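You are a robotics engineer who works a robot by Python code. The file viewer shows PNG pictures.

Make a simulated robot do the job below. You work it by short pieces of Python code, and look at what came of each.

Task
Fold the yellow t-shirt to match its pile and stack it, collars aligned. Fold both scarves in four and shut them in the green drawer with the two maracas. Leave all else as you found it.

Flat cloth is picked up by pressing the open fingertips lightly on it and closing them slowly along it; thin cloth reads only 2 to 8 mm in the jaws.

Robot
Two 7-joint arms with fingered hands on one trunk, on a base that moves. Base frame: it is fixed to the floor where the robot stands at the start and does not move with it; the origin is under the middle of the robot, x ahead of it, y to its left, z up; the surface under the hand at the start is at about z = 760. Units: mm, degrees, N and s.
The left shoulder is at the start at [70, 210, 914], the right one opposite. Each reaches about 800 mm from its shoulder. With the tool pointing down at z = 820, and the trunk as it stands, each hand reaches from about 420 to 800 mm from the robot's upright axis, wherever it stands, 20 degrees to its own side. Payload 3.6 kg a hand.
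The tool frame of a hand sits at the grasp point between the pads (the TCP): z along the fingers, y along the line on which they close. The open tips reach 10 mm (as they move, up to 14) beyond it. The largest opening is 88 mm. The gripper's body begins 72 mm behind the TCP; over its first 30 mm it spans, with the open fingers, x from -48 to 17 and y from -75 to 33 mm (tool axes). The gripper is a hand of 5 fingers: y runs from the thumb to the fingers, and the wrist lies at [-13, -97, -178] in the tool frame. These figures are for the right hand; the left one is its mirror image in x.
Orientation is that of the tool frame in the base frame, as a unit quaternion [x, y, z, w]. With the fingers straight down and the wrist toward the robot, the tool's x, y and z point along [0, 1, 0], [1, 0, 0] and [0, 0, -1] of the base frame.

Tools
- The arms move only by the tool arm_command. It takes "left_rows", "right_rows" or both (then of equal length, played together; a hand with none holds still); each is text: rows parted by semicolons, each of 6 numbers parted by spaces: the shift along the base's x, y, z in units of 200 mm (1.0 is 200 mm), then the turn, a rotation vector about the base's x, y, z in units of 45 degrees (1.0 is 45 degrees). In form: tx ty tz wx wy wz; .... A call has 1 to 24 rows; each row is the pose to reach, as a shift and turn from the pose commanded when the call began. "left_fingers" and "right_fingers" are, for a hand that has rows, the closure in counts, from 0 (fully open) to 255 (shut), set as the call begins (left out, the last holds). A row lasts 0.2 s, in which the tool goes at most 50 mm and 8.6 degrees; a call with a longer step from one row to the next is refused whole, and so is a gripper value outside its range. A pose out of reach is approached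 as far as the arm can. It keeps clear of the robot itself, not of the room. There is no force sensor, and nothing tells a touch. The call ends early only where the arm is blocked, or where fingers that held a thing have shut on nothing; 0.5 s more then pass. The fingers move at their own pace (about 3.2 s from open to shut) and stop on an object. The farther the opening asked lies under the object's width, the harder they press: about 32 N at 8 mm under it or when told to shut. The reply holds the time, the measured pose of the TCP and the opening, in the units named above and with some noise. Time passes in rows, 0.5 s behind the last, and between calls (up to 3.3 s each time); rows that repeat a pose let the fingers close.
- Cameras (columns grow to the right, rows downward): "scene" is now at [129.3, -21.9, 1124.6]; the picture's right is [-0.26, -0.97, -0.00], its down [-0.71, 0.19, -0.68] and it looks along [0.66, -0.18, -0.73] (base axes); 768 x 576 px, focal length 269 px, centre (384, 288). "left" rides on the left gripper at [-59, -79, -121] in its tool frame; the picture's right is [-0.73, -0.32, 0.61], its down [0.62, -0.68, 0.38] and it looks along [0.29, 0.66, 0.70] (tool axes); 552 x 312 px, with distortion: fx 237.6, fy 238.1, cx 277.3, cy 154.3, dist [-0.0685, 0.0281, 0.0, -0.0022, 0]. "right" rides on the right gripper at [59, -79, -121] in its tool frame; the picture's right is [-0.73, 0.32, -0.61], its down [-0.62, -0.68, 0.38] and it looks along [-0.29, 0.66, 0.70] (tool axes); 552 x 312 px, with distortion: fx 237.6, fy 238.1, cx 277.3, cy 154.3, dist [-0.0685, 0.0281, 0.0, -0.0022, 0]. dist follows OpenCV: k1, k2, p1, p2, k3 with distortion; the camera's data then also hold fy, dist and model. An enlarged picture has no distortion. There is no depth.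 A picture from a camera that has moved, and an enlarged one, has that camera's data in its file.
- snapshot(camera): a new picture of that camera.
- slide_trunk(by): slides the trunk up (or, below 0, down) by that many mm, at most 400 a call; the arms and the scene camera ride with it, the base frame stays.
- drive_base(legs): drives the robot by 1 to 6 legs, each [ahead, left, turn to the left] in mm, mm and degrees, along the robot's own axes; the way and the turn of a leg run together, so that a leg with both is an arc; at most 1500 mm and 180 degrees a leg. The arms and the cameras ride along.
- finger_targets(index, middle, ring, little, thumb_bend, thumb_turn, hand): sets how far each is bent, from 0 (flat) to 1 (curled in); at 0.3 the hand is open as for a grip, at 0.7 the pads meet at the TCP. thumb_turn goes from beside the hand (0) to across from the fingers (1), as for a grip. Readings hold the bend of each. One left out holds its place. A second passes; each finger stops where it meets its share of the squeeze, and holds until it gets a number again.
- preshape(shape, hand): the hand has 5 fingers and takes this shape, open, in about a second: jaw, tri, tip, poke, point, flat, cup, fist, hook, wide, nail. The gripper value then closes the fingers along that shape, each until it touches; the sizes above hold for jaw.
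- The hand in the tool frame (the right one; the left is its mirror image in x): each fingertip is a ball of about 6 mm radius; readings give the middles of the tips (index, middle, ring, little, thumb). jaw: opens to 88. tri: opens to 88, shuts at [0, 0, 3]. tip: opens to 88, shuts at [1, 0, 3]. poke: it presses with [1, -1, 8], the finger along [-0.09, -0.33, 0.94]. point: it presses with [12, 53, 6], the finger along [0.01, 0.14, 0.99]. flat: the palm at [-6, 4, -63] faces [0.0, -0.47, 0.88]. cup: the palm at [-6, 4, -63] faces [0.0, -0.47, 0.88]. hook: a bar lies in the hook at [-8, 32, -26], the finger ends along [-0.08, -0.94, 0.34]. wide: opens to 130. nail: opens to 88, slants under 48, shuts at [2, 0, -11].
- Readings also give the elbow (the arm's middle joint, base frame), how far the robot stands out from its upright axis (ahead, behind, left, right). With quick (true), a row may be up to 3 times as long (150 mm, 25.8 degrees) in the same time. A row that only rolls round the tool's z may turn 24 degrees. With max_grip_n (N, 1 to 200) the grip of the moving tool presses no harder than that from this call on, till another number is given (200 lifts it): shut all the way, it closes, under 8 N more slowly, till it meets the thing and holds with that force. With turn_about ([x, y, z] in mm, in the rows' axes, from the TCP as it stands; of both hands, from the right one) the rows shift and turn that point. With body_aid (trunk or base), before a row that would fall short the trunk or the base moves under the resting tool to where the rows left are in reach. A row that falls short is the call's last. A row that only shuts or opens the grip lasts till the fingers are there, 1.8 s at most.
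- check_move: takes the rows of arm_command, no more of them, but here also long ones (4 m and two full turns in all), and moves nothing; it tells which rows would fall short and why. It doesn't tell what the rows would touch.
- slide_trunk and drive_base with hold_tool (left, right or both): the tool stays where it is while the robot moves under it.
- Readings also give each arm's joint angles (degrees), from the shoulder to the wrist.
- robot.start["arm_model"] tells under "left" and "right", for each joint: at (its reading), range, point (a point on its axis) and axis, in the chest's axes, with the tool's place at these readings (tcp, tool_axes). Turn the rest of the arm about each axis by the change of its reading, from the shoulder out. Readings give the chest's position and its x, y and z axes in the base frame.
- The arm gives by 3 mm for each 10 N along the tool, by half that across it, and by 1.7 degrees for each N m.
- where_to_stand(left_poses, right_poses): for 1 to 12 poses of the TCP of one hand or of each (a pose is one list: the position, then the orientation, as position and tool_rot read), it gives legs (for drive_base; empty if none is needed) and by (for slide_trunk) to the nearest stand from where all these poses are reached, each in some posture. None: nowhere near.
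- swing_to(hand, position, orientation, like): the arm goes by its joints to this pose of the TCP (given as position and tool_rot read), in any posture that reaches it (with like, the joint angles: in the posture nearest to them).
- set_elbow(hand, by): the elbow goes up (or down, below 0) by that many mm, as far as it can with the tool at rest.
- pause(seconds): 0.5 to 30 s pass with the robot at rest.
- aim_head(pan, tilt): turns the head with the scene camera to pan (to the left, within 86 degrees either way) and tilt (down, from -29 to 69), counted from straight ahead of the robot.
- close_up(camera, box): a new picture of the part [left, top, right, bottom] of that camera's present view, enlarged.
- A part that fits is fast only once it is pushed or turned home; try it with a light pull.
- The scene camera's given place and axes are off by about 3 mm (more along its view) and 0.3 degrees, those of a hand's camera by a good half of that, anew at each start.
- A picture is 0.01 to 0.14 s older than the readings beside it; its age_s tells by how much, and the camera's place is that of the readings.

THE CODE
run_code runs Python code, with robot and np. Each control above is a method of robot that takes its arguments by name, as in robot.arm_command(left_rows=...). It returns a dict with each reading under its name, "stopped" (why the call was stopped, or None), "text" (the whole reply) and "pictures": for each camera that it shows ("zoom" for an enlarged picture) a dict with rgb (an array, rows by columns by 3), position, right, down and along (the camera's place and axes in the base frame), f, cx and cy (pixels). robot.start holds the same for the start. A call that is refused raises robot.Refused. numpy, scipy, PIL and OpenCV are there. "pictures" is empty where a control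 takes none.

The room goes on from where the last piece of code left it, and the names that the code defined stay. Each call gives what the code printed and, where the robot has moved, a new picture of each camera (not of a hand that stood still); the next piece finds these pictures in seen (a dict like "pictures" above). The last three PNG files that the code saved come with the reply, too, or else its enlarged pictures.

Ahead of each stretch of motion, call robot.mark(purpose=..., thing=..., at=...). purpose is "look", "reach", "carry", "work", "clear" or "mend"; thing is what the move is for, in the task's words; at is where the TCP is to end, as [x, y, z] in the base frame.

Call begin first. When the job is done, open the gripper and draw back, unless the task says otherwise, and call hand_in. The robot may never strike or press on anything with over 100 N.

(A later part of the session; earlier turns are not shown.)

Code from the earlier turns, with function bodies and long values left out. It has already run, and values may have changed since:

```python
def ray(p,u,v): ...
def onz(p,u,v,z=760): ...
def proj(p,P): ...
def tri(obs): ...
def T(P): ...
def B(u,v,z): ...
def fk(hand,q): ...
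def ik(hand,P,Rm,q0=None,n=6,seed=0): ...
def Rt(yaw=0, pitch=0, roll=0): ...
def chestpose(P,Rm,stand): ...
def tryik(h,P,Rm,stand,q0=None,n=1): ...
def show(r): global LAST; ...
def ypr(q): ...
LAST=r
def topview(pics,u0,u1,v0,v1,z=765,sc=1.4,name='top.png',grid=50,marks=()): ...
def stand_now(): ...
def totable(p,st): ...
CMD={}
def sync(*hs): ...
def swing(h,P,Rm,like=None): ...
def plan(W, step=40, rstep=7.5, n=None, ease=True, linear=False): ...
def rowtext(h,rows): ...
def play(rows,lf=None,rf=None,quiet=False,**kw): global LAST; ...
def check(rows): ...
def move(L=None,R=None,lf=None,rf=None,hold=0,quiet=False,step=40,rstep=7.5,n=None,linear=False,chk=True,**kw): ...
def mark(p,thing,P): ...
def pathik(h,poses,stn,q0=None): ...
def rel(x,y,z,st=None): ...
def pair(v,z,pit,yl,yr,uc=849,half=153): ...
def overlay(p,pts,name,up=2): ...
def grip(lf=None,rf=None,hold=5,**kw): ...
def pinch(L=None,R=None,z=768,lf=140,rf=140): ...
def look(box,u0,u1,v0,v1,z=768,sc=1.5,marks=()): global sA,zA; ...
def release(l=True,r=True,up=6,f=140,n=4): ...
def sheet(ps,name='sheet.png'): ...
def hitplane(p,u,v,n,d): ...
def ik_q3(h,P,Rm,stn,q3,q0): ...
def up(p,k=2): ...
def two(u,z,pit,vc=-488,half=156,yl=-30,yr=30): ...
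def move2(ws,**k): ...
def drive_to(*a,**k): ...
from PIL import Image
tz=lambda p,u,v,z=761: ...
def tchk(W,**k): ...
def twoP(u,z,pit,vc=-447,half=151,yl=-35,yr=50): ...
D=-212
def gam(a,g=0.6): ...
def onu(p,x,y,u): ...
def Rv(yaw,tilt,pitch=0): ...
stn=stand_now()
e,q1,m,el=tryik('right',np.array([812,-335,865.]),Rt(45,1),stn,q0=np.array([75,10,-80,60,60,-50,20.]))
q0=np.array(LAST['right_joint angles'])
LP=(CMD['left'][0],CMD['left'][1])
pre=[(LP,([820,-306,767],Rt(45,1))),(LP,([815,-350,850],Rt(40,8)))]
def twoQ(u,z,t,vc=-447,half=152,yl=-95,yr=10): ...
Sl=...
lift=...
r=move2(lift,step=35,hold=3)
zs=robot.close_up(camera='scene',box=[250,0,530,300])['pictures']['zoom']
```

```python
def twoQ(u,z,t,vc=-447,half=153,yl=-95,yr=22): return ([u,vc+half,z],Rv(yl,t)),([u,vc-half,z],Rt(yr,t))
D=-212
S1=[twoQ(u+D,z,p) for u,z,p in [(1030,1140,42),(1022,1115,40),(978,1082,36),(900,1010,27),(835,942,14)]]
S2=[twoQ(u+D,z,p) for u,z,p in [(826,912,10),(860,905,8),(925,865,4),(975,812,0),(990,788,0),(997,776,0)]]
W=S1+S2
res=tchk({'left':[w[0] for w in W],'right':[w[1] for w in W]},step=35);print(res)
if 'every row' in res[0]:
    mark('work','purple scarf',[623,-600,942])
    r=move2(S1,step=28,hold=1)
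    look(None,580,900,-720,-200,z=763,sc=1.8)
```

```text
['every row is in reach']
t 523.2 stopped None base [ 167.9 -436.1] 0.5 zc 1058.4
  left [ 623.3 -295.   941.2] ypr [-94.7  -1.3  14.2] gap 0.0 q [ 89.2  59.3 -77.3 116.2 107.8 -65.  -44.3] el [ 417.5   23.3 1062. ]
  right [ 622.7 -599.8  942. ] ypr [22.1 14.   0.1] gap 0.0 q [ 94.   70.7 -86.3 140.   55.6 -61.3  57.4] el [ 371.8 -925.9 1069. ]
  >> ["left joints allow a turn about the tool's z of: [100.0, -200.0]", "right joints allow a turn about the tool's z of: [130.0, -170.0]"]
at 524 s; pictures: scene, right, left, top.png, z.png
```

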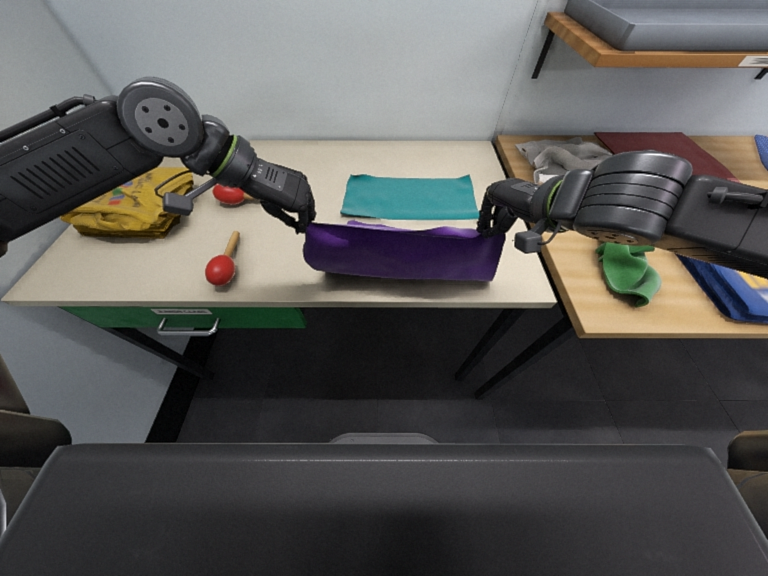

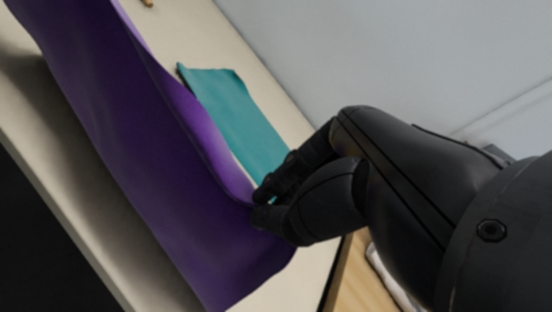

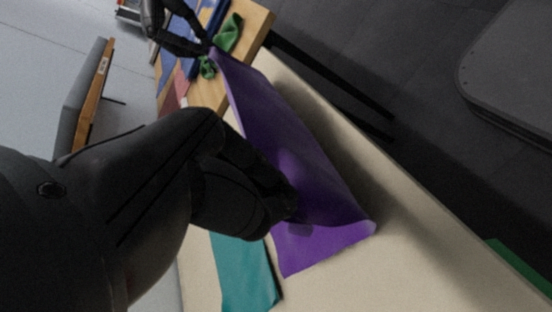

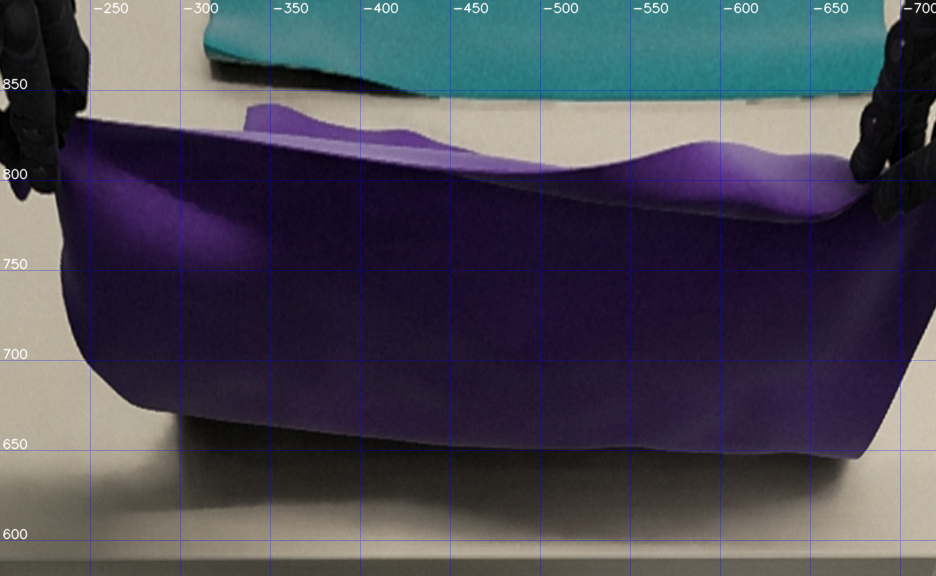

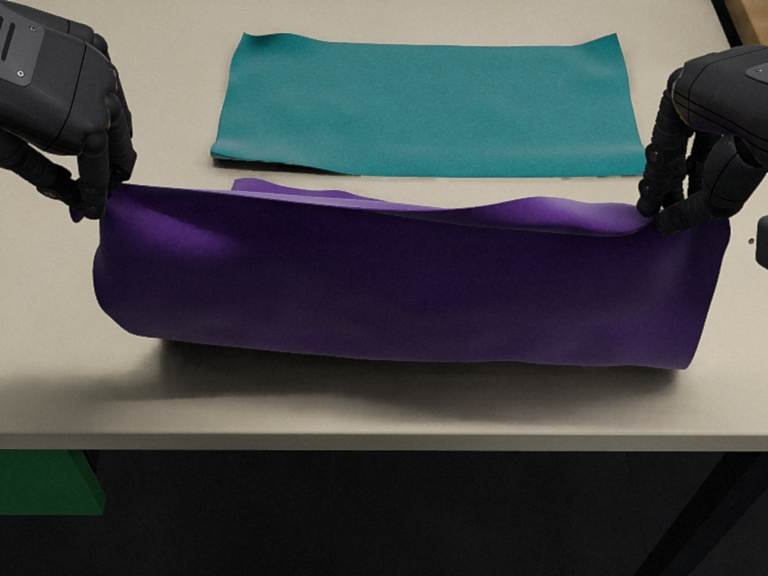

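```python
r=move2([twoQ(610,905,9)],step=20,hold=1)
look(None,580,900,-760,-240,z=763,sc=1.8)
```

```text
t 524.7 stopped None base [ 167.9 -436.1] 0.5 zc 1058.4
  left [ 609.9 -294.5  903.9] ypr [-95.   -0.8   9.1] gap 0.0 q [ 84.8  59.7 -78.9 116.6 108.1 -64.  -44.9] el [ 415.    24.7 1048. ]
  right [ 609.8 -599.5  904.5] ypr [22.1  8.9  0. ] gap 0.0 q [ 90.3  69.7 -88.5 140.5  53.7 -62.8  58.3] el [ 376.3 -923.6 1060. ]
  >> ["left joints allow a turn about the tool's z of: [130.0, -200.0]", "right joints allow a turn about the tool's z of: [130.0, -170.0]"]
at 525 s; pictures: scene, right, left, top.png, z.png
```

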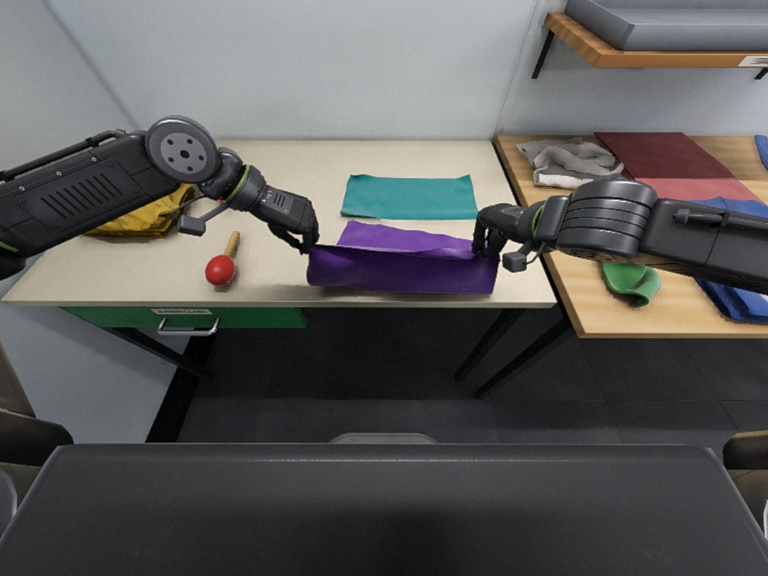

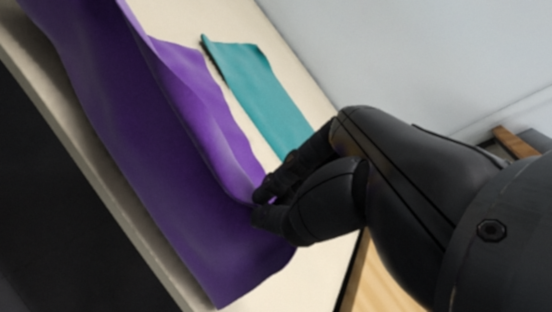

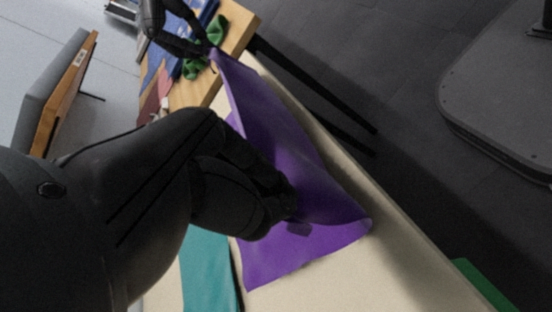

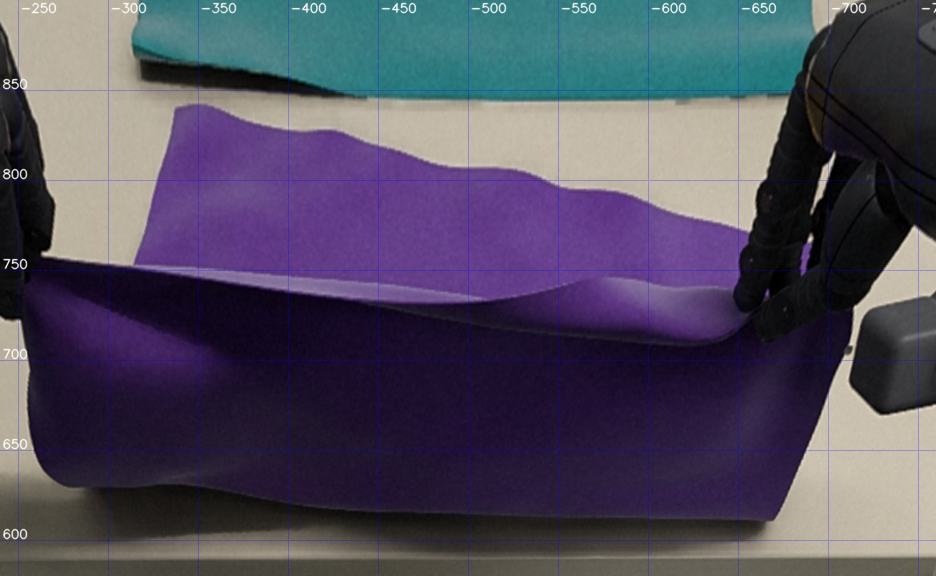

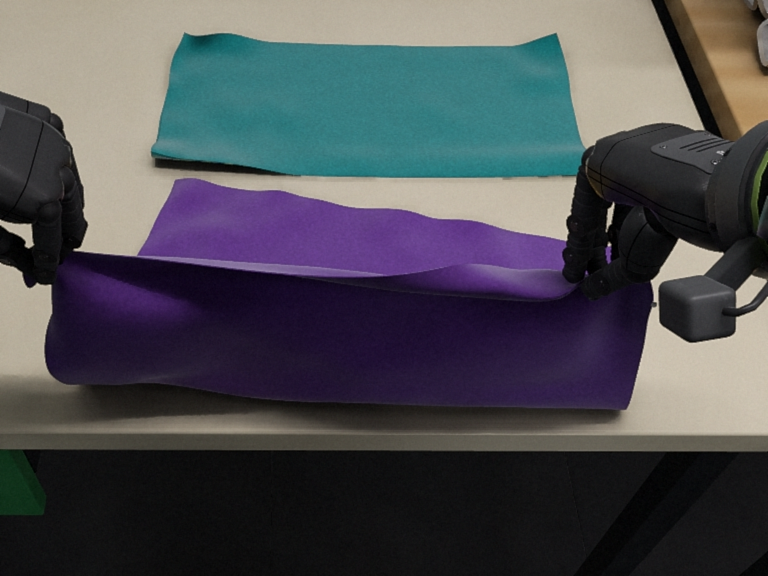

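```python
mark('work','purple scarf',[726,-650,782])
WL=[([650,-305,898],Rv(-98,8)),([725,-328,870],Rv(-102,5)),([785,-346,825],Rv(-105,3)),([807,-354,785],Rv(-106,2))]
WR=[([622,-607,880],Rt(18,6)),([662,-625,856],Rt(10,4)),([705,-642,820],Rt(3,2)),([725,-650,785],Rt(0,0))]
res=tchk({'left':WL,'right':WR},step=25);print(res)
if 'every row' in res[0]:
    r=move(L=WL,R=WR,step=22,hold=1)
    look(None,570,900,-760,-240,z=765,sc=1.8)
```

```text
['left hand would fall short: row 10, 11 (row 10: joint 6 at its end (1 is at the shoulder); short by 3.0 mm and 0.0 degrees; no clear posture reaches the last pose from here; it does with the base 100.0 mm ahead and 0.0 to the left; it does with the tool turned']
at 525 s; pictures: scene
```

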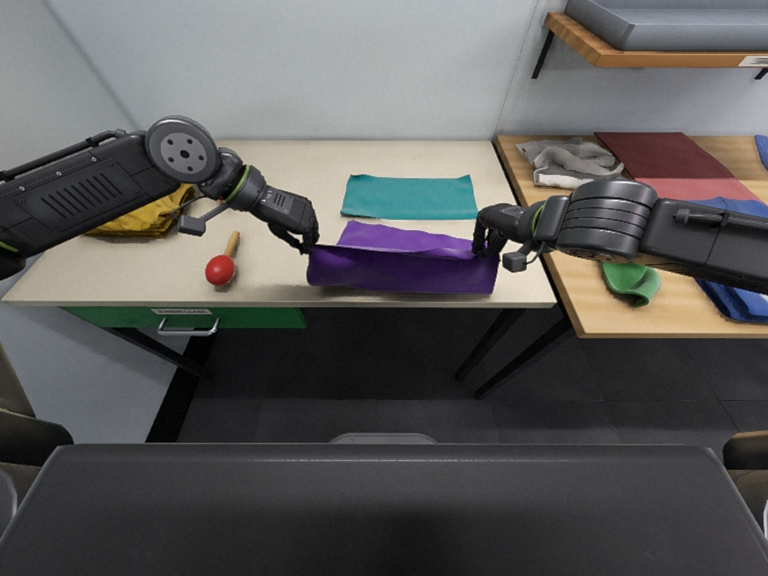

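```python
WL=[([650,-305,898],Rv(-96,9)),([725,-328,870],Rv(-97,9)),([785,-346,825],Rv(-98,8)),([807,-354,785],Rv(-98,8))]
res=tchk({'left':WL,'right':WR},step=25);print(res)
if 'every row' in res[0]:
    r=move(L=WL,R=WR,step=22,hold=1)
    look(None,570,900,-760,-240,z=765,sc=1.8)
```

```text
['every row is in reach']
t 527.8 stopped None base [ 167.9 -436.1] 0.5 zc 1057.3
  left [ 807.2 -355.   783.7] ypr [-97.8  -1.    7.9] gap 0.0 q [ 76.5  17.6 -78.5  44.7 109.8 -69.9 -82.1] el [ 531.3 -159.3  993. ]
  right [ 724.8 -650.1  784.9] ypr [-0.1 -0.1 -0.2] gap 0.0 q [ 80.   55.  -94.5 109.   45.8 -61.8  67.3] el [ 439.3 -880.6 1020. ]
  >> ["left joints allow a turn about the tool's z of: [10.0, -180.0]", "right joints allow a turn about the tool's z of: [100.0, -110.0]"]
at 529 s; pictures: scene, right, left, top.png, z.png
```

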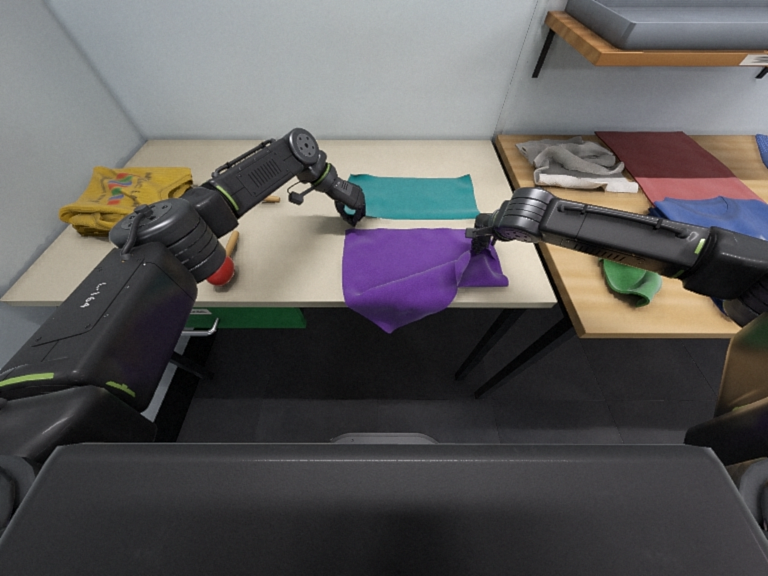

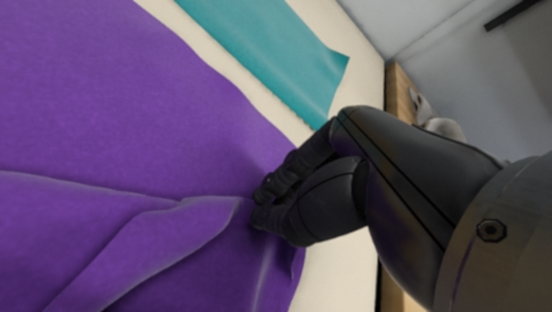

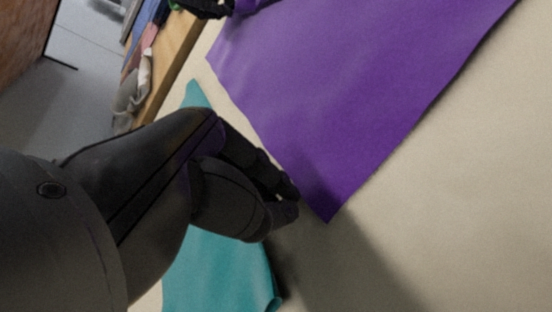

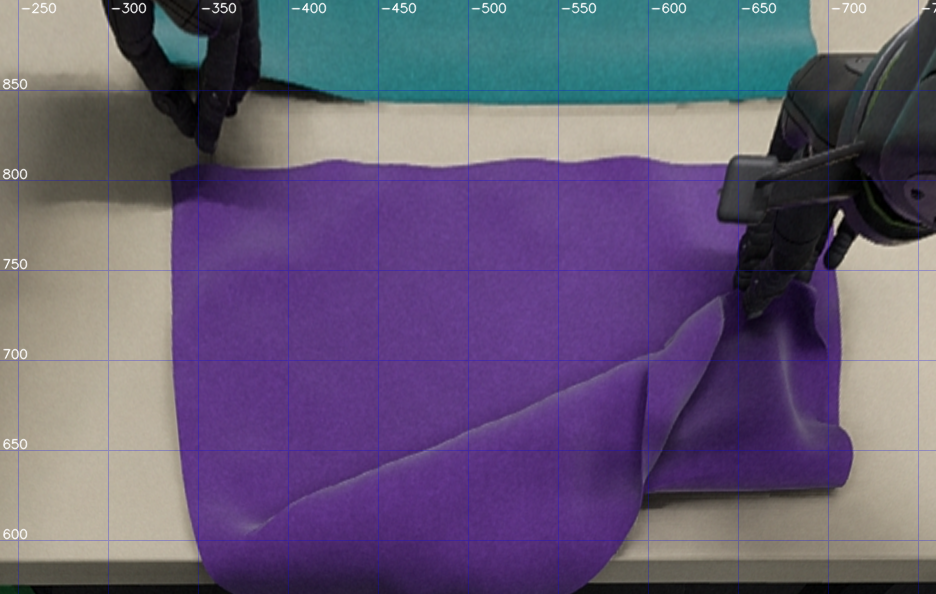

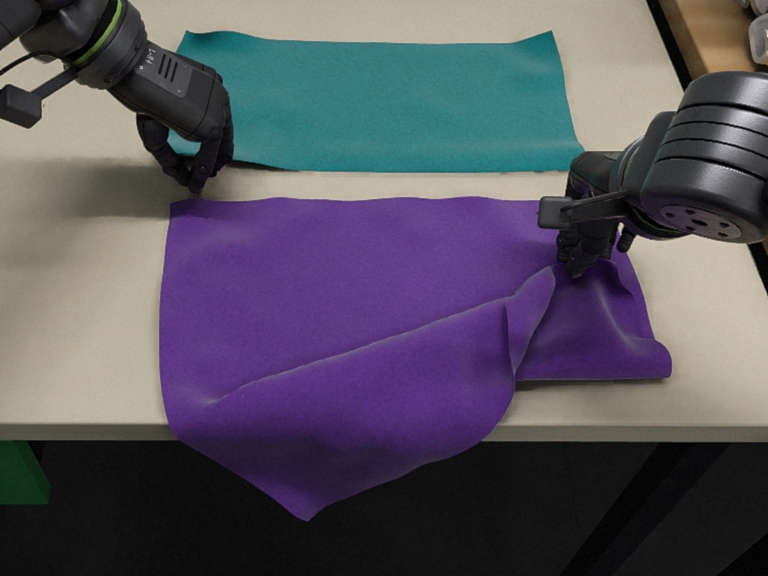

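```python
print('table edge top',tz(zA,600,424,760),'bottom',onu(zA,600,440,590))
for u in [570,580,590]:
    print(u,[onu(zA,x,y,u).round() for x,y in [(308,520),(178,440),(480,442),(250,478),(400,478)]])
z1=robot.close_up(camera='scene',box=[330,270,470,345])['pictures']['zoom']
Image.fromarray(gam(z1['rgb'],0.7)).save('z1.png')
print(LAST['left_fingertips'],LAST['right_fingertips'])
pr=robot.snapshot(camera='right')['pictures']['right']
Image.fromarray(gam(pr['rgb'],0.8)).resize((1104,624),Image.LANCZOS).save('r.png')
```

```text
table edge top [ 593.7 -652.5  760. ] bottom [ 590.  -656.8  744. ]
570 [array([ 570., -450.,  649.]), array([ 570., -361.,  776.]), array([ 570., -563.,  775.]), array([ 570., -407.,  721.]), array([ 570., -515.,  722.])]
580 [array([ 580., -451.,  627.]), array([ 580., -358.,  758.]), array([ 580., -568.,  758.]), array([ 580., -406.,  702.]), array([ 580., -518.,  703.])]
590 [array([ 590., -451.,  605.]), array([ 590., -356.,  741.]), array([ 590., -572.,  740.]), array([ 590., -405.,  682.]), array([ 590., -521.,  684.])]
[[-4.5, 1.4, 3.1], [9.4, 0.4, 2.8], [22.8, 2.0, 0.0], [36.1, 4.5, -10.2], [0.0, -6.1, 2.3]] [[6.1, 1.1, 2.5], [-8.8, 0.5, 3.6], [-22.6, -0.5, 0.7], [-35.3, 0.6, -9.8], [-0.2, -9.8, 3.5]]
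at 529 s; pictures: z1.png, r.png
```

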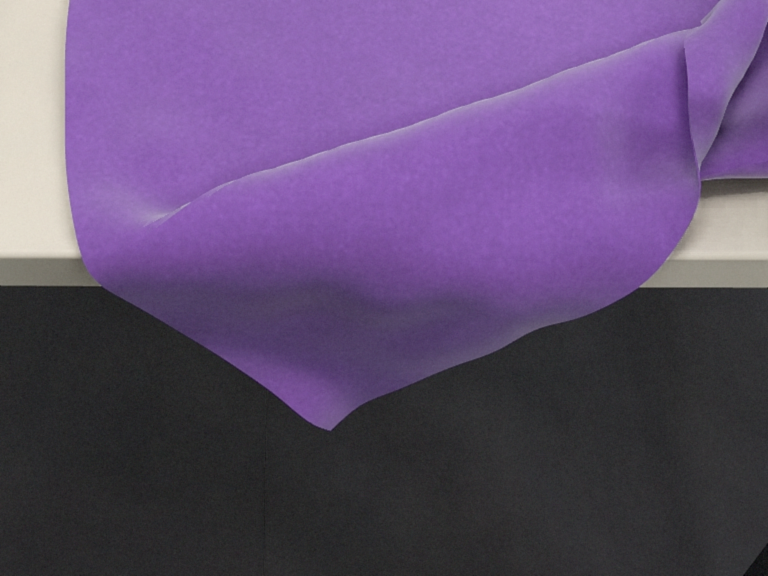

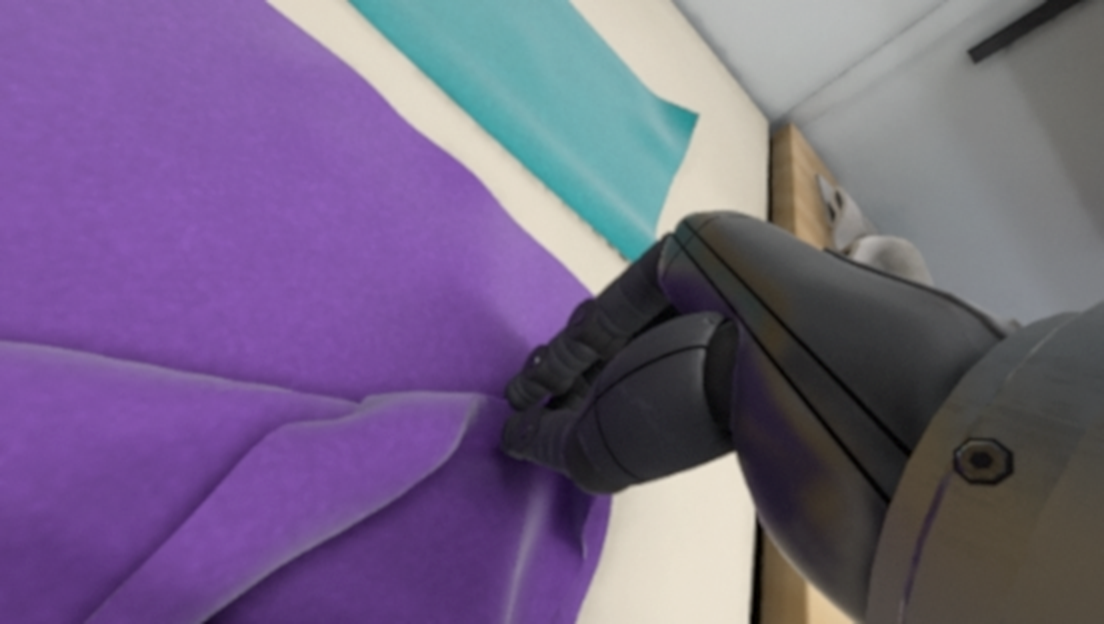

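```python
mark('mend','purple scarf',[760,-672,840])
r=move(L=[([800,-352,815],Rv(-85,6)),([790,-350,835],Rt(-60,3))],R=[([700,-652,795],None),([672,-655,786],Rt(0,0))],lf=148,step=22,quiet=True)
r=move(L=[([780,-352,845],Rt(-25,1)),([770,-355,845],Rt(12,1))],R=[([672,-655,800],None),([720,-668,850],Rt(-12,1))],rf=148,n=12)
look(None,570,900,-760,-240,z=762,sc=1.8)
```

```text
t 533.5 stopped None base [ 167.9 -436.1] 0.5 zc 1058.9
  left [ 770.4 -355.9  844.1] ypr [11.8  1.   0.2] gap 35.4 q [  95.1   26.2 -103.5   93.6   55.   -73.6   87.5] el [ 524.4 -114.5 1078. ]
  right [ 719.7 -667.9  849.9] ypr [-11.8   1.1   0.3] gap 36.4 q [ 86.5  57.2 -91.6 113.7  49.7 -74.1  75.4] el [ 432.9 -887.6 1047. ]
  >> ["left joints allow a turn about the tool's z of: [120.0, -60.0]", "right joints allow a turn about the tool's z of: [80.0, -120.0]"]
at 533 s; pictures: scene, right, left, top.png, z.png
```

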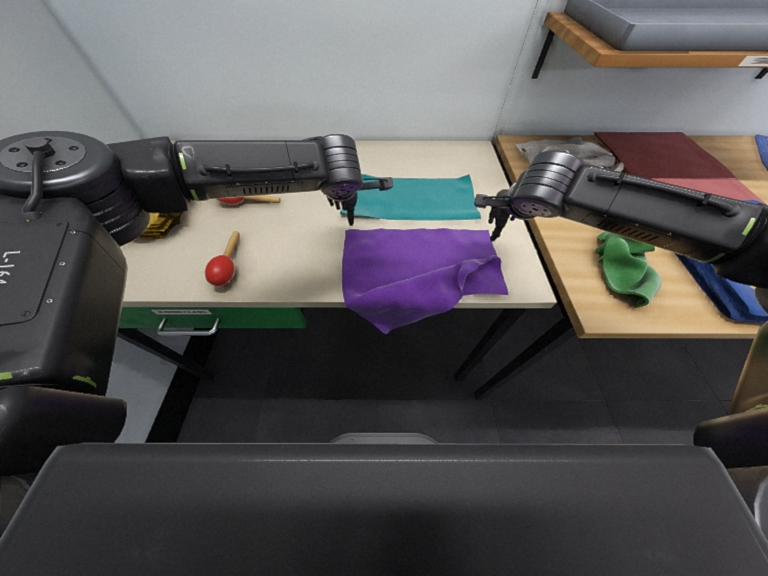

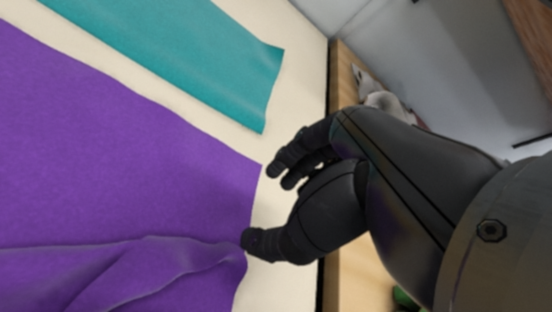

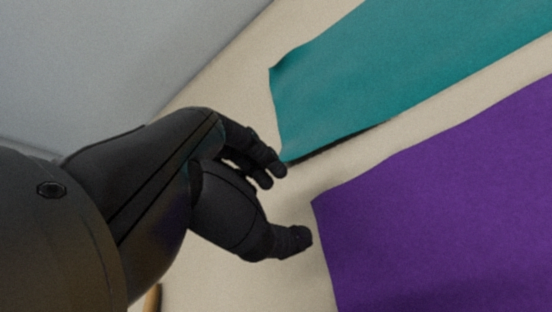

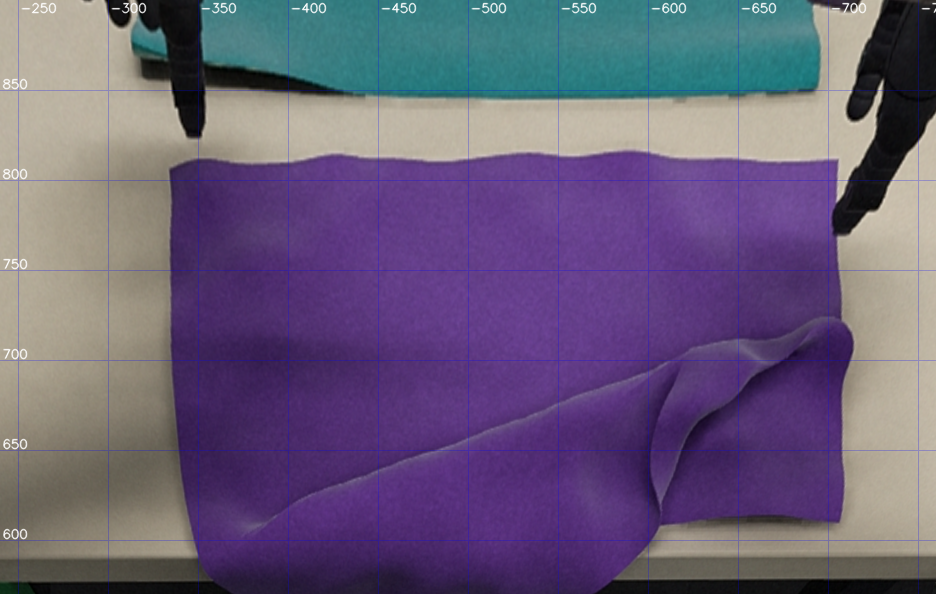

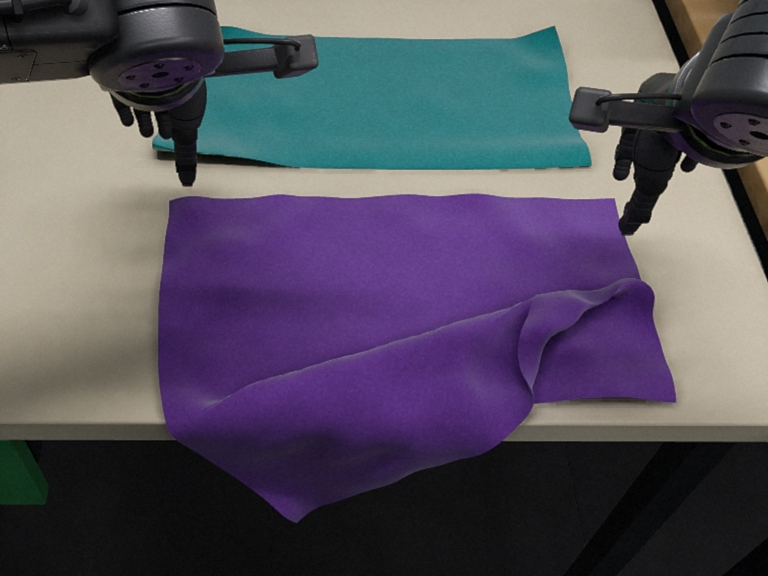

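```python
X,e=tri([(zA,169,201),(seen['left'],310,201)]);print('C2',T(X),e)
X,e=tri([(zA,614,199),(seen['right'],262,165)]);print('A',T(X),e)
mark('mend','purple scarf',[775,-679,766.5])
r=move(L=[([772,-359,800],Rt(12,0.8)),([772,-360,766.5],None)],R=[([773,-678,800],Rt(-12,0.8)),([775,-679,766.5],None)],lf=145,rf=145,step=20,quiet=True)
print(r['left_position'][2],r['right_position'][2])
r=grip(255,255,hold=1,max_grip_n=15)
print(r['left_fingertips'],r['right_fingertips'])
mark('work','purple scarf',[760,-672,850])
r=move(L=[([772,-361,790],None),([758,-362,850],Rt(8,10))],R=[([775,-678,790],None),([760,-672,850],Rt(-6,10))],step=25)
look(None,570,900,-760,-240,z=762,sc=1.5)
```

```text
C2 [ 798.6 -335.7  768.5] [0.988738732674519, 0.9887387326744677]
A [ 798.8 -698.1  773.4] [0.40482182255047805, 0.40482182255022137]
770.7 770.5
t 538.1 stopped None base [ 167.9 -436.1] 0.5 zc 1059.3
  left [ 771.9 -361.2  770.6] ypr [11.6  1.1  0.1] gap 0.0 q [  90.2   22.3 -110.9   88.4   49.7  -65.9   93.4] el [ 531.5 -133.3 1050. ]
  right [ 774.6 -677.6  770.8] ypr [-11.7   0.9   0.1] gap 0.0 q [ 78.   49.2 -93.5  94.8  44.4 -61.9  72. ] el [ 460.2 -858.4 1011. ]
  >> ["left joints allow a turn about the tool's z of: [50.0, -70.0]", "right joints allow a turn about the tool's z of: [80.0, -110.0]"]
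[[-3.0, -0.8, 3.2], [7.7, 0.5, 2.3], [23.6, -2.3, -0.6], [36.3, 0.3, -9.5], [-1.5, -10.6, 1.7]] [[6.0, -0.7, 1.9], [-7.5, -0.2, 4.4], [-23.1, -2.3, 0.2], [-35.9, 0.7, -10.5], [0.4, -10.1, 2.3]]
t 539.9 stopped None base [ 167.9 -436.1] 0.5 zc 1059.0
  left [ 758.7 -362.6  849.3] ypr [8.1 9.7 0.1] gap 0.0 q [ 100.1   26.8 -111.6  102.9   45.6  -71.2   98. ] el [ 520.2 -110.5 1099. ]
  right [ 759.8 -672.   849.8] ypr [-6.   9.8 -0.1] gap 0.0 q [ 84.1  56.7 -91.5 109.5  40.5 -64.7  71.9] el [ 434.5 -886.1 1038. ]
  >> ["left joints allow a turn about the tool's z of: [50.0, -80.0]", "right joints allow a turn about the tool's z of: [100.0, -120.0]"]
at 540 s; pictures: scene, right, left, top.png, z.png
```

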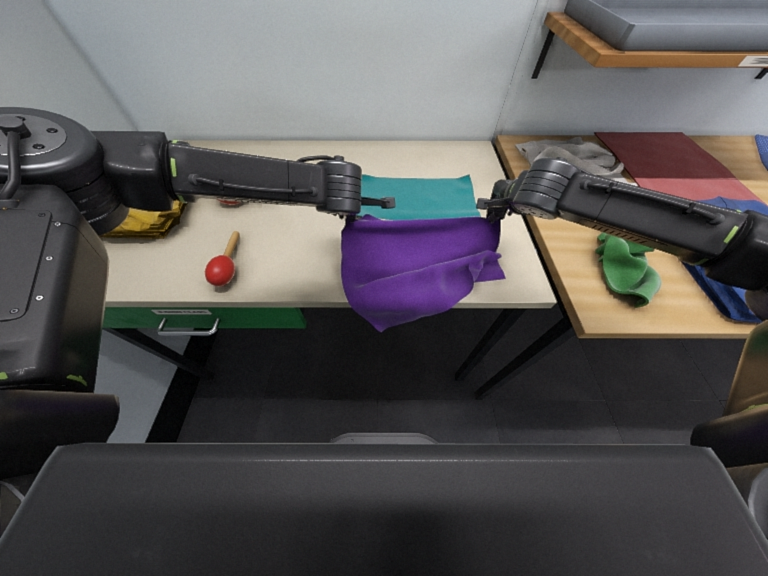

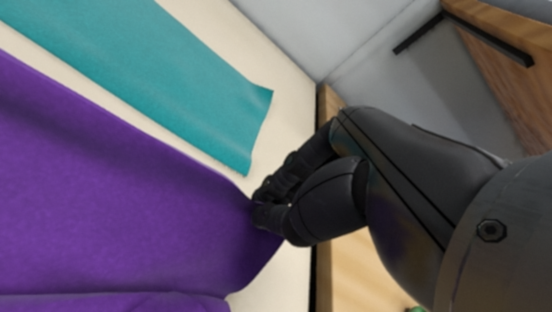

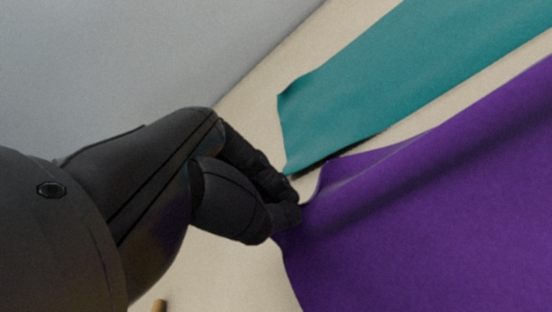

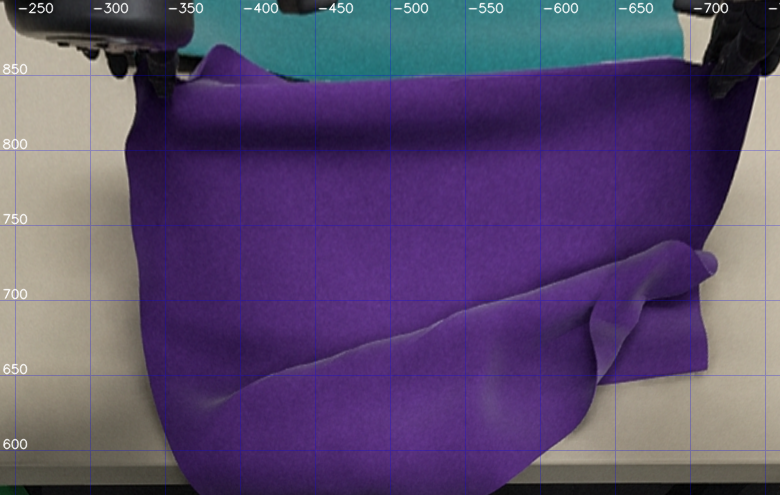

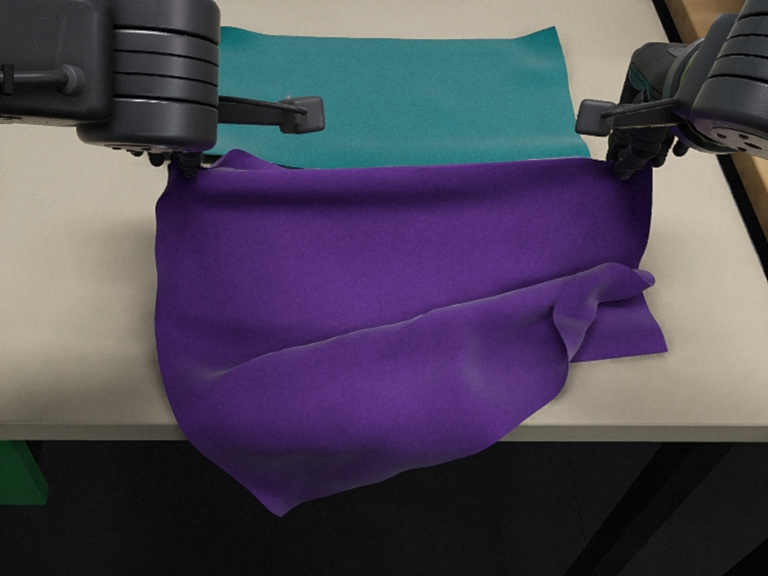

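```python
def twoQ(u,z,t,vc=-465,half=156,yl=-8,yr=10): return ([u,vc+half,z],Rt(yl,t)),([u,vc-half,z],Rt(yr,t))
lift=[twoQ(755,960,22,vc=-500,yl=2,yr=0),twoQ(765,1070,34,vc=-478,yl=-4,yr=6),twoQ(790,1150,42)]
S1=[twoQ(u,z,p) for u,z,p in [(822,1135,42),(816,1112,40),(772,1080,35),(695,1010,24),(635,942,10),(622,908,5)]]
S2=[twoQ(u,z,p) for u,z,p in [(655,898,4),(715,862,2),(765,812,0),(785,780,0)]]
for W in [lift,lift+S1+S2]:
    res=tchk({'left':[w[0] for w in W],'right':[w[1] for w in W]},step=35);print(res)
mark('work','purple scarf',[790,-621,1150])
r=move2(lift,step=32,hold=3)
zs=robot.close_up(camera='scene',box=[250,0,560,300])['pictures']['zoom']
Image.fromarray(gam(zs['rgb'],0.75)).save('z.png')
```

```text
['every row is in reach']
['every row is in reach']
t 543.1 stopped None base [ 167.9 -436.1] 0.5 zc 1058.8
  left [ 790.7 -309.7 1149.4] ypr [-8.1 41.9  0.1] gap 0.0 q [ 123.9   44.8 -102.7  108.2   42.4  -54.9   77.2] el [ 437.   -29.5 1186. ]
  right [ 790.3 -621.2 1149.7] ypr [ 9.8 41.8  0.2] gap 0.0 q [103.8  55.2 -77.2 109.1  45.  -56.6  57.1] el [ 434.2 -881.  1113. ]
  >> ["left joints allow a turn about the tool's z of: [30.0, -120.0]", "right joints allow a turn about the tool's z of: [120.0, -110.0]"]
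at 544 s; pictures: scene, right, left, z.png
```

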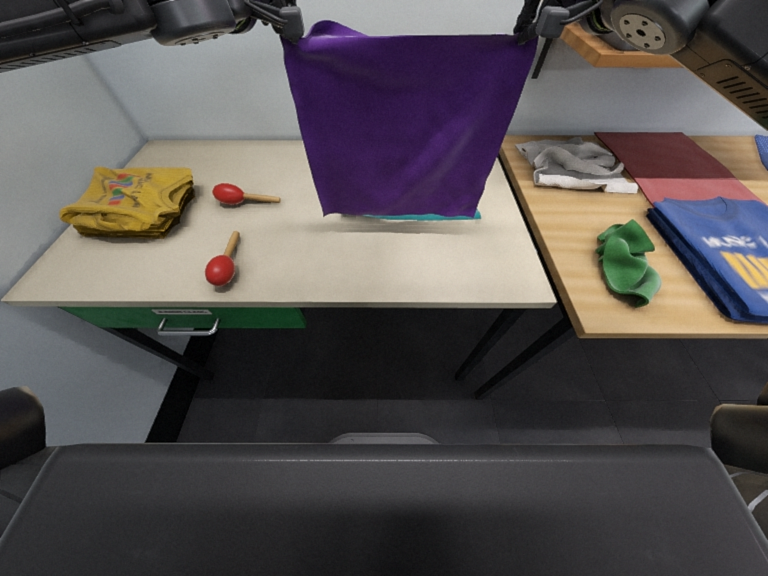

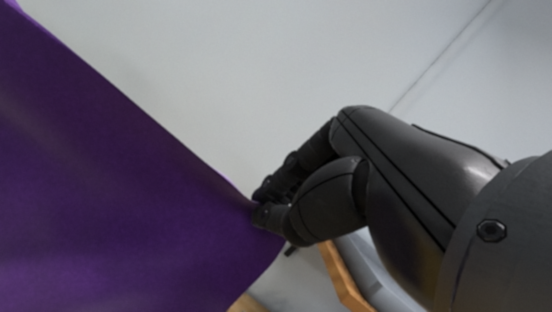

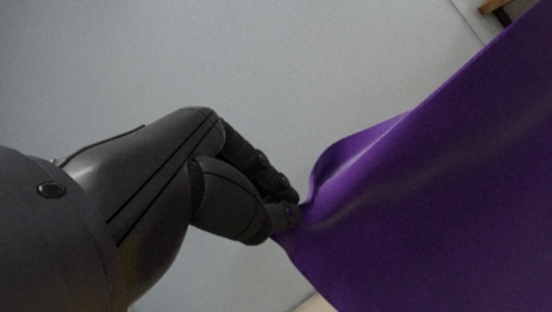

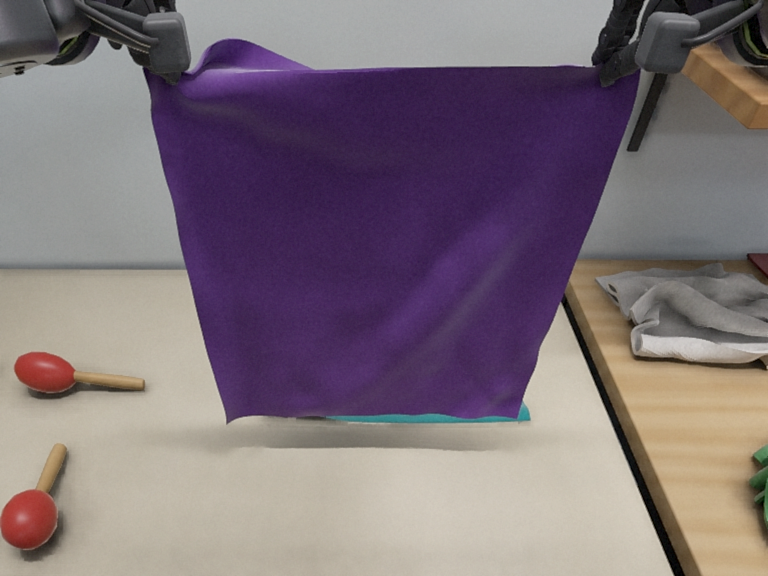

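```python
print([onu(zs,x,y,790).round() for x,y in [(228,423),(380,415),(517,418)]])
mark('work','purple scarf',[622,-621,908])
r=move2(S1,step=26,hold=1)
look(None,570,900,-760,-240,z=762,sc=1.8)
```

```text
[array([ 790., -288.,  811.]), array([ 790., -478.,  825.]), array([ 790., -648.,  821.])]
t 548.8 stopped None base [ 167.9 -436.1] 0.5 zc 1059.1
  left [ 622.2 -309.5  906.9] ypr [-8.   5.1  0.3] gap 0.0 q [ 114.1   50.7 -112.2  136.    54.9  -69.4   86.1] el [ 437.7   -5.4 1137. ]
  right [ 621.7 -621.   908.2] ypr [9.8 5.1 0.2] gap 0.0 q [ 92.6  67.3 -88.6 137.7  55.5 -72.4  66.6] el [ 388.4 -918.3 1067. ]
  >> ["left joints allow a turn about the tool's z of: [160.0, -120.0]", "right joints allow a turn about the tool's z of: [120.0, -150.0]"]
at 549 s; pictures: scene, right, left, top.png, z.png
```

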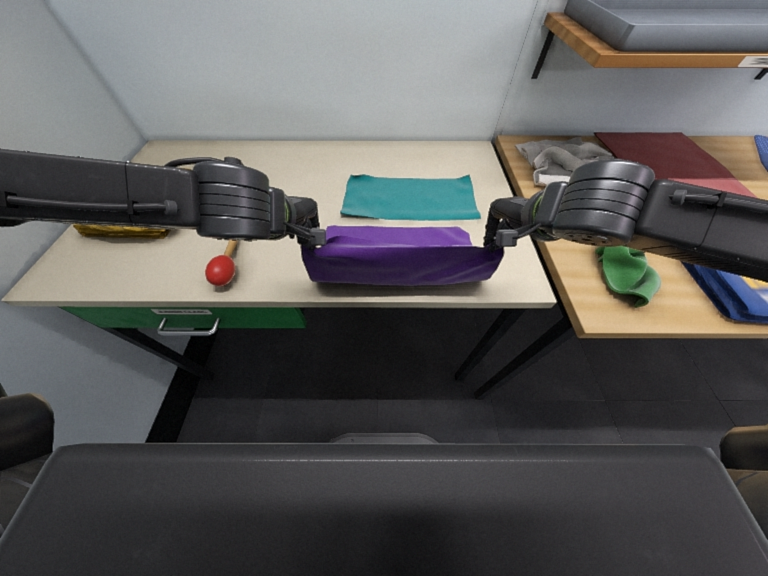

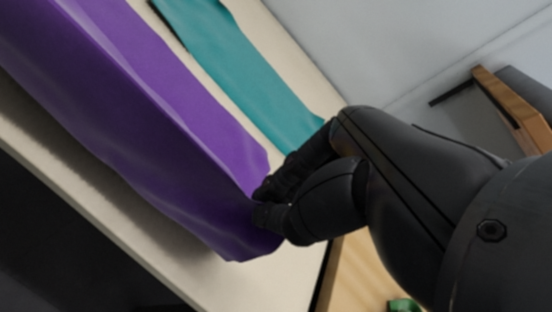

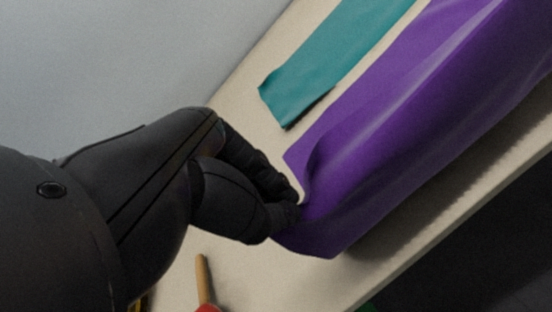

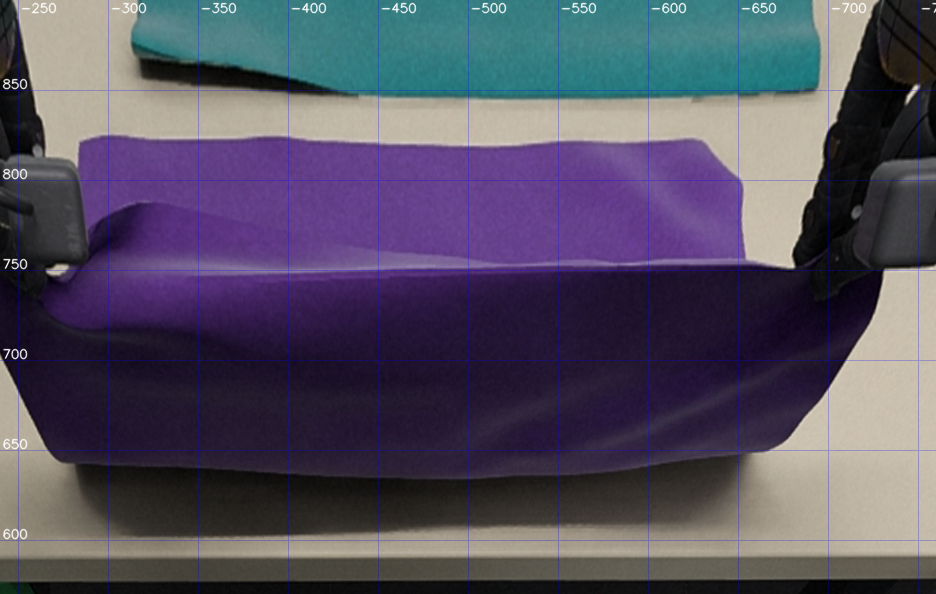

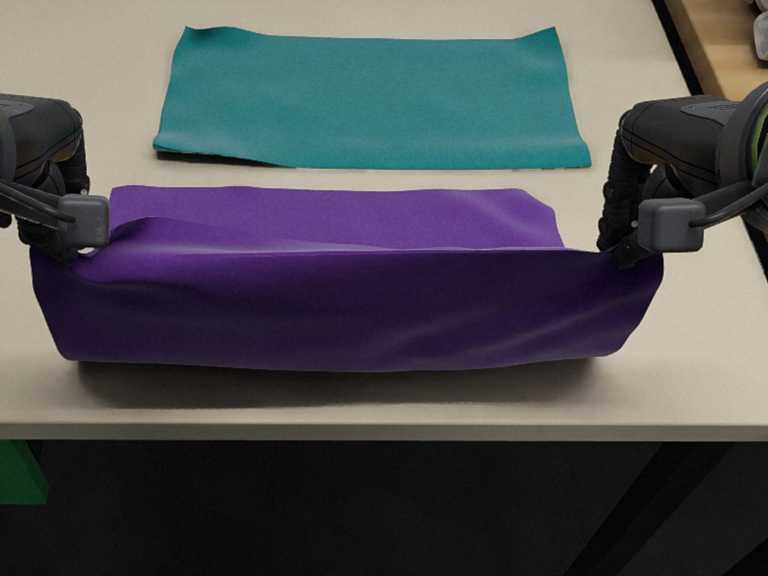

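```python
mark('work','purple scarf',[784,-624,780])
S2=[twoQ(u,z,p,vc=-468,yl=yl,yr=-yl) for u,z,p,yl in [(655,896,4,-6),(715,860,2,-2),(765,812,0,2),(784,781,0,5)]]
r=move2(S2,step=22,hold=1)
look(None,570,900,-760,-240,z=765,sc=1.8)
```

```text
t 552.1 stopped None base [ 167.9 -436.1] 0.5 zc 1059.1
  left [ 784.1 -312.4  779.7] ypr [4.9 0.1 0.2] gap 0.0 q [  95.    29.7 -115.7   90.3   53.6  -55.8   83.5] el [ 516.2  -96.  1071. ]
  right [ 783.9 -624.1  780.7] ypr [-4.8  0.1  0.1] gap 0.0 q [ 80.3  43.2 -94.1  93.3  47.4 -61.7  68.3] el [ 482.7 -834.6 1016. ]
  >> ["left joints allow a turn about the tool's z of: [40.0, -80.0]", "right joints allow a turn about the tool's z of: [80.0, -100.0]"]
at 552 s; pictures: scene, right, left, top.png, z.png
```

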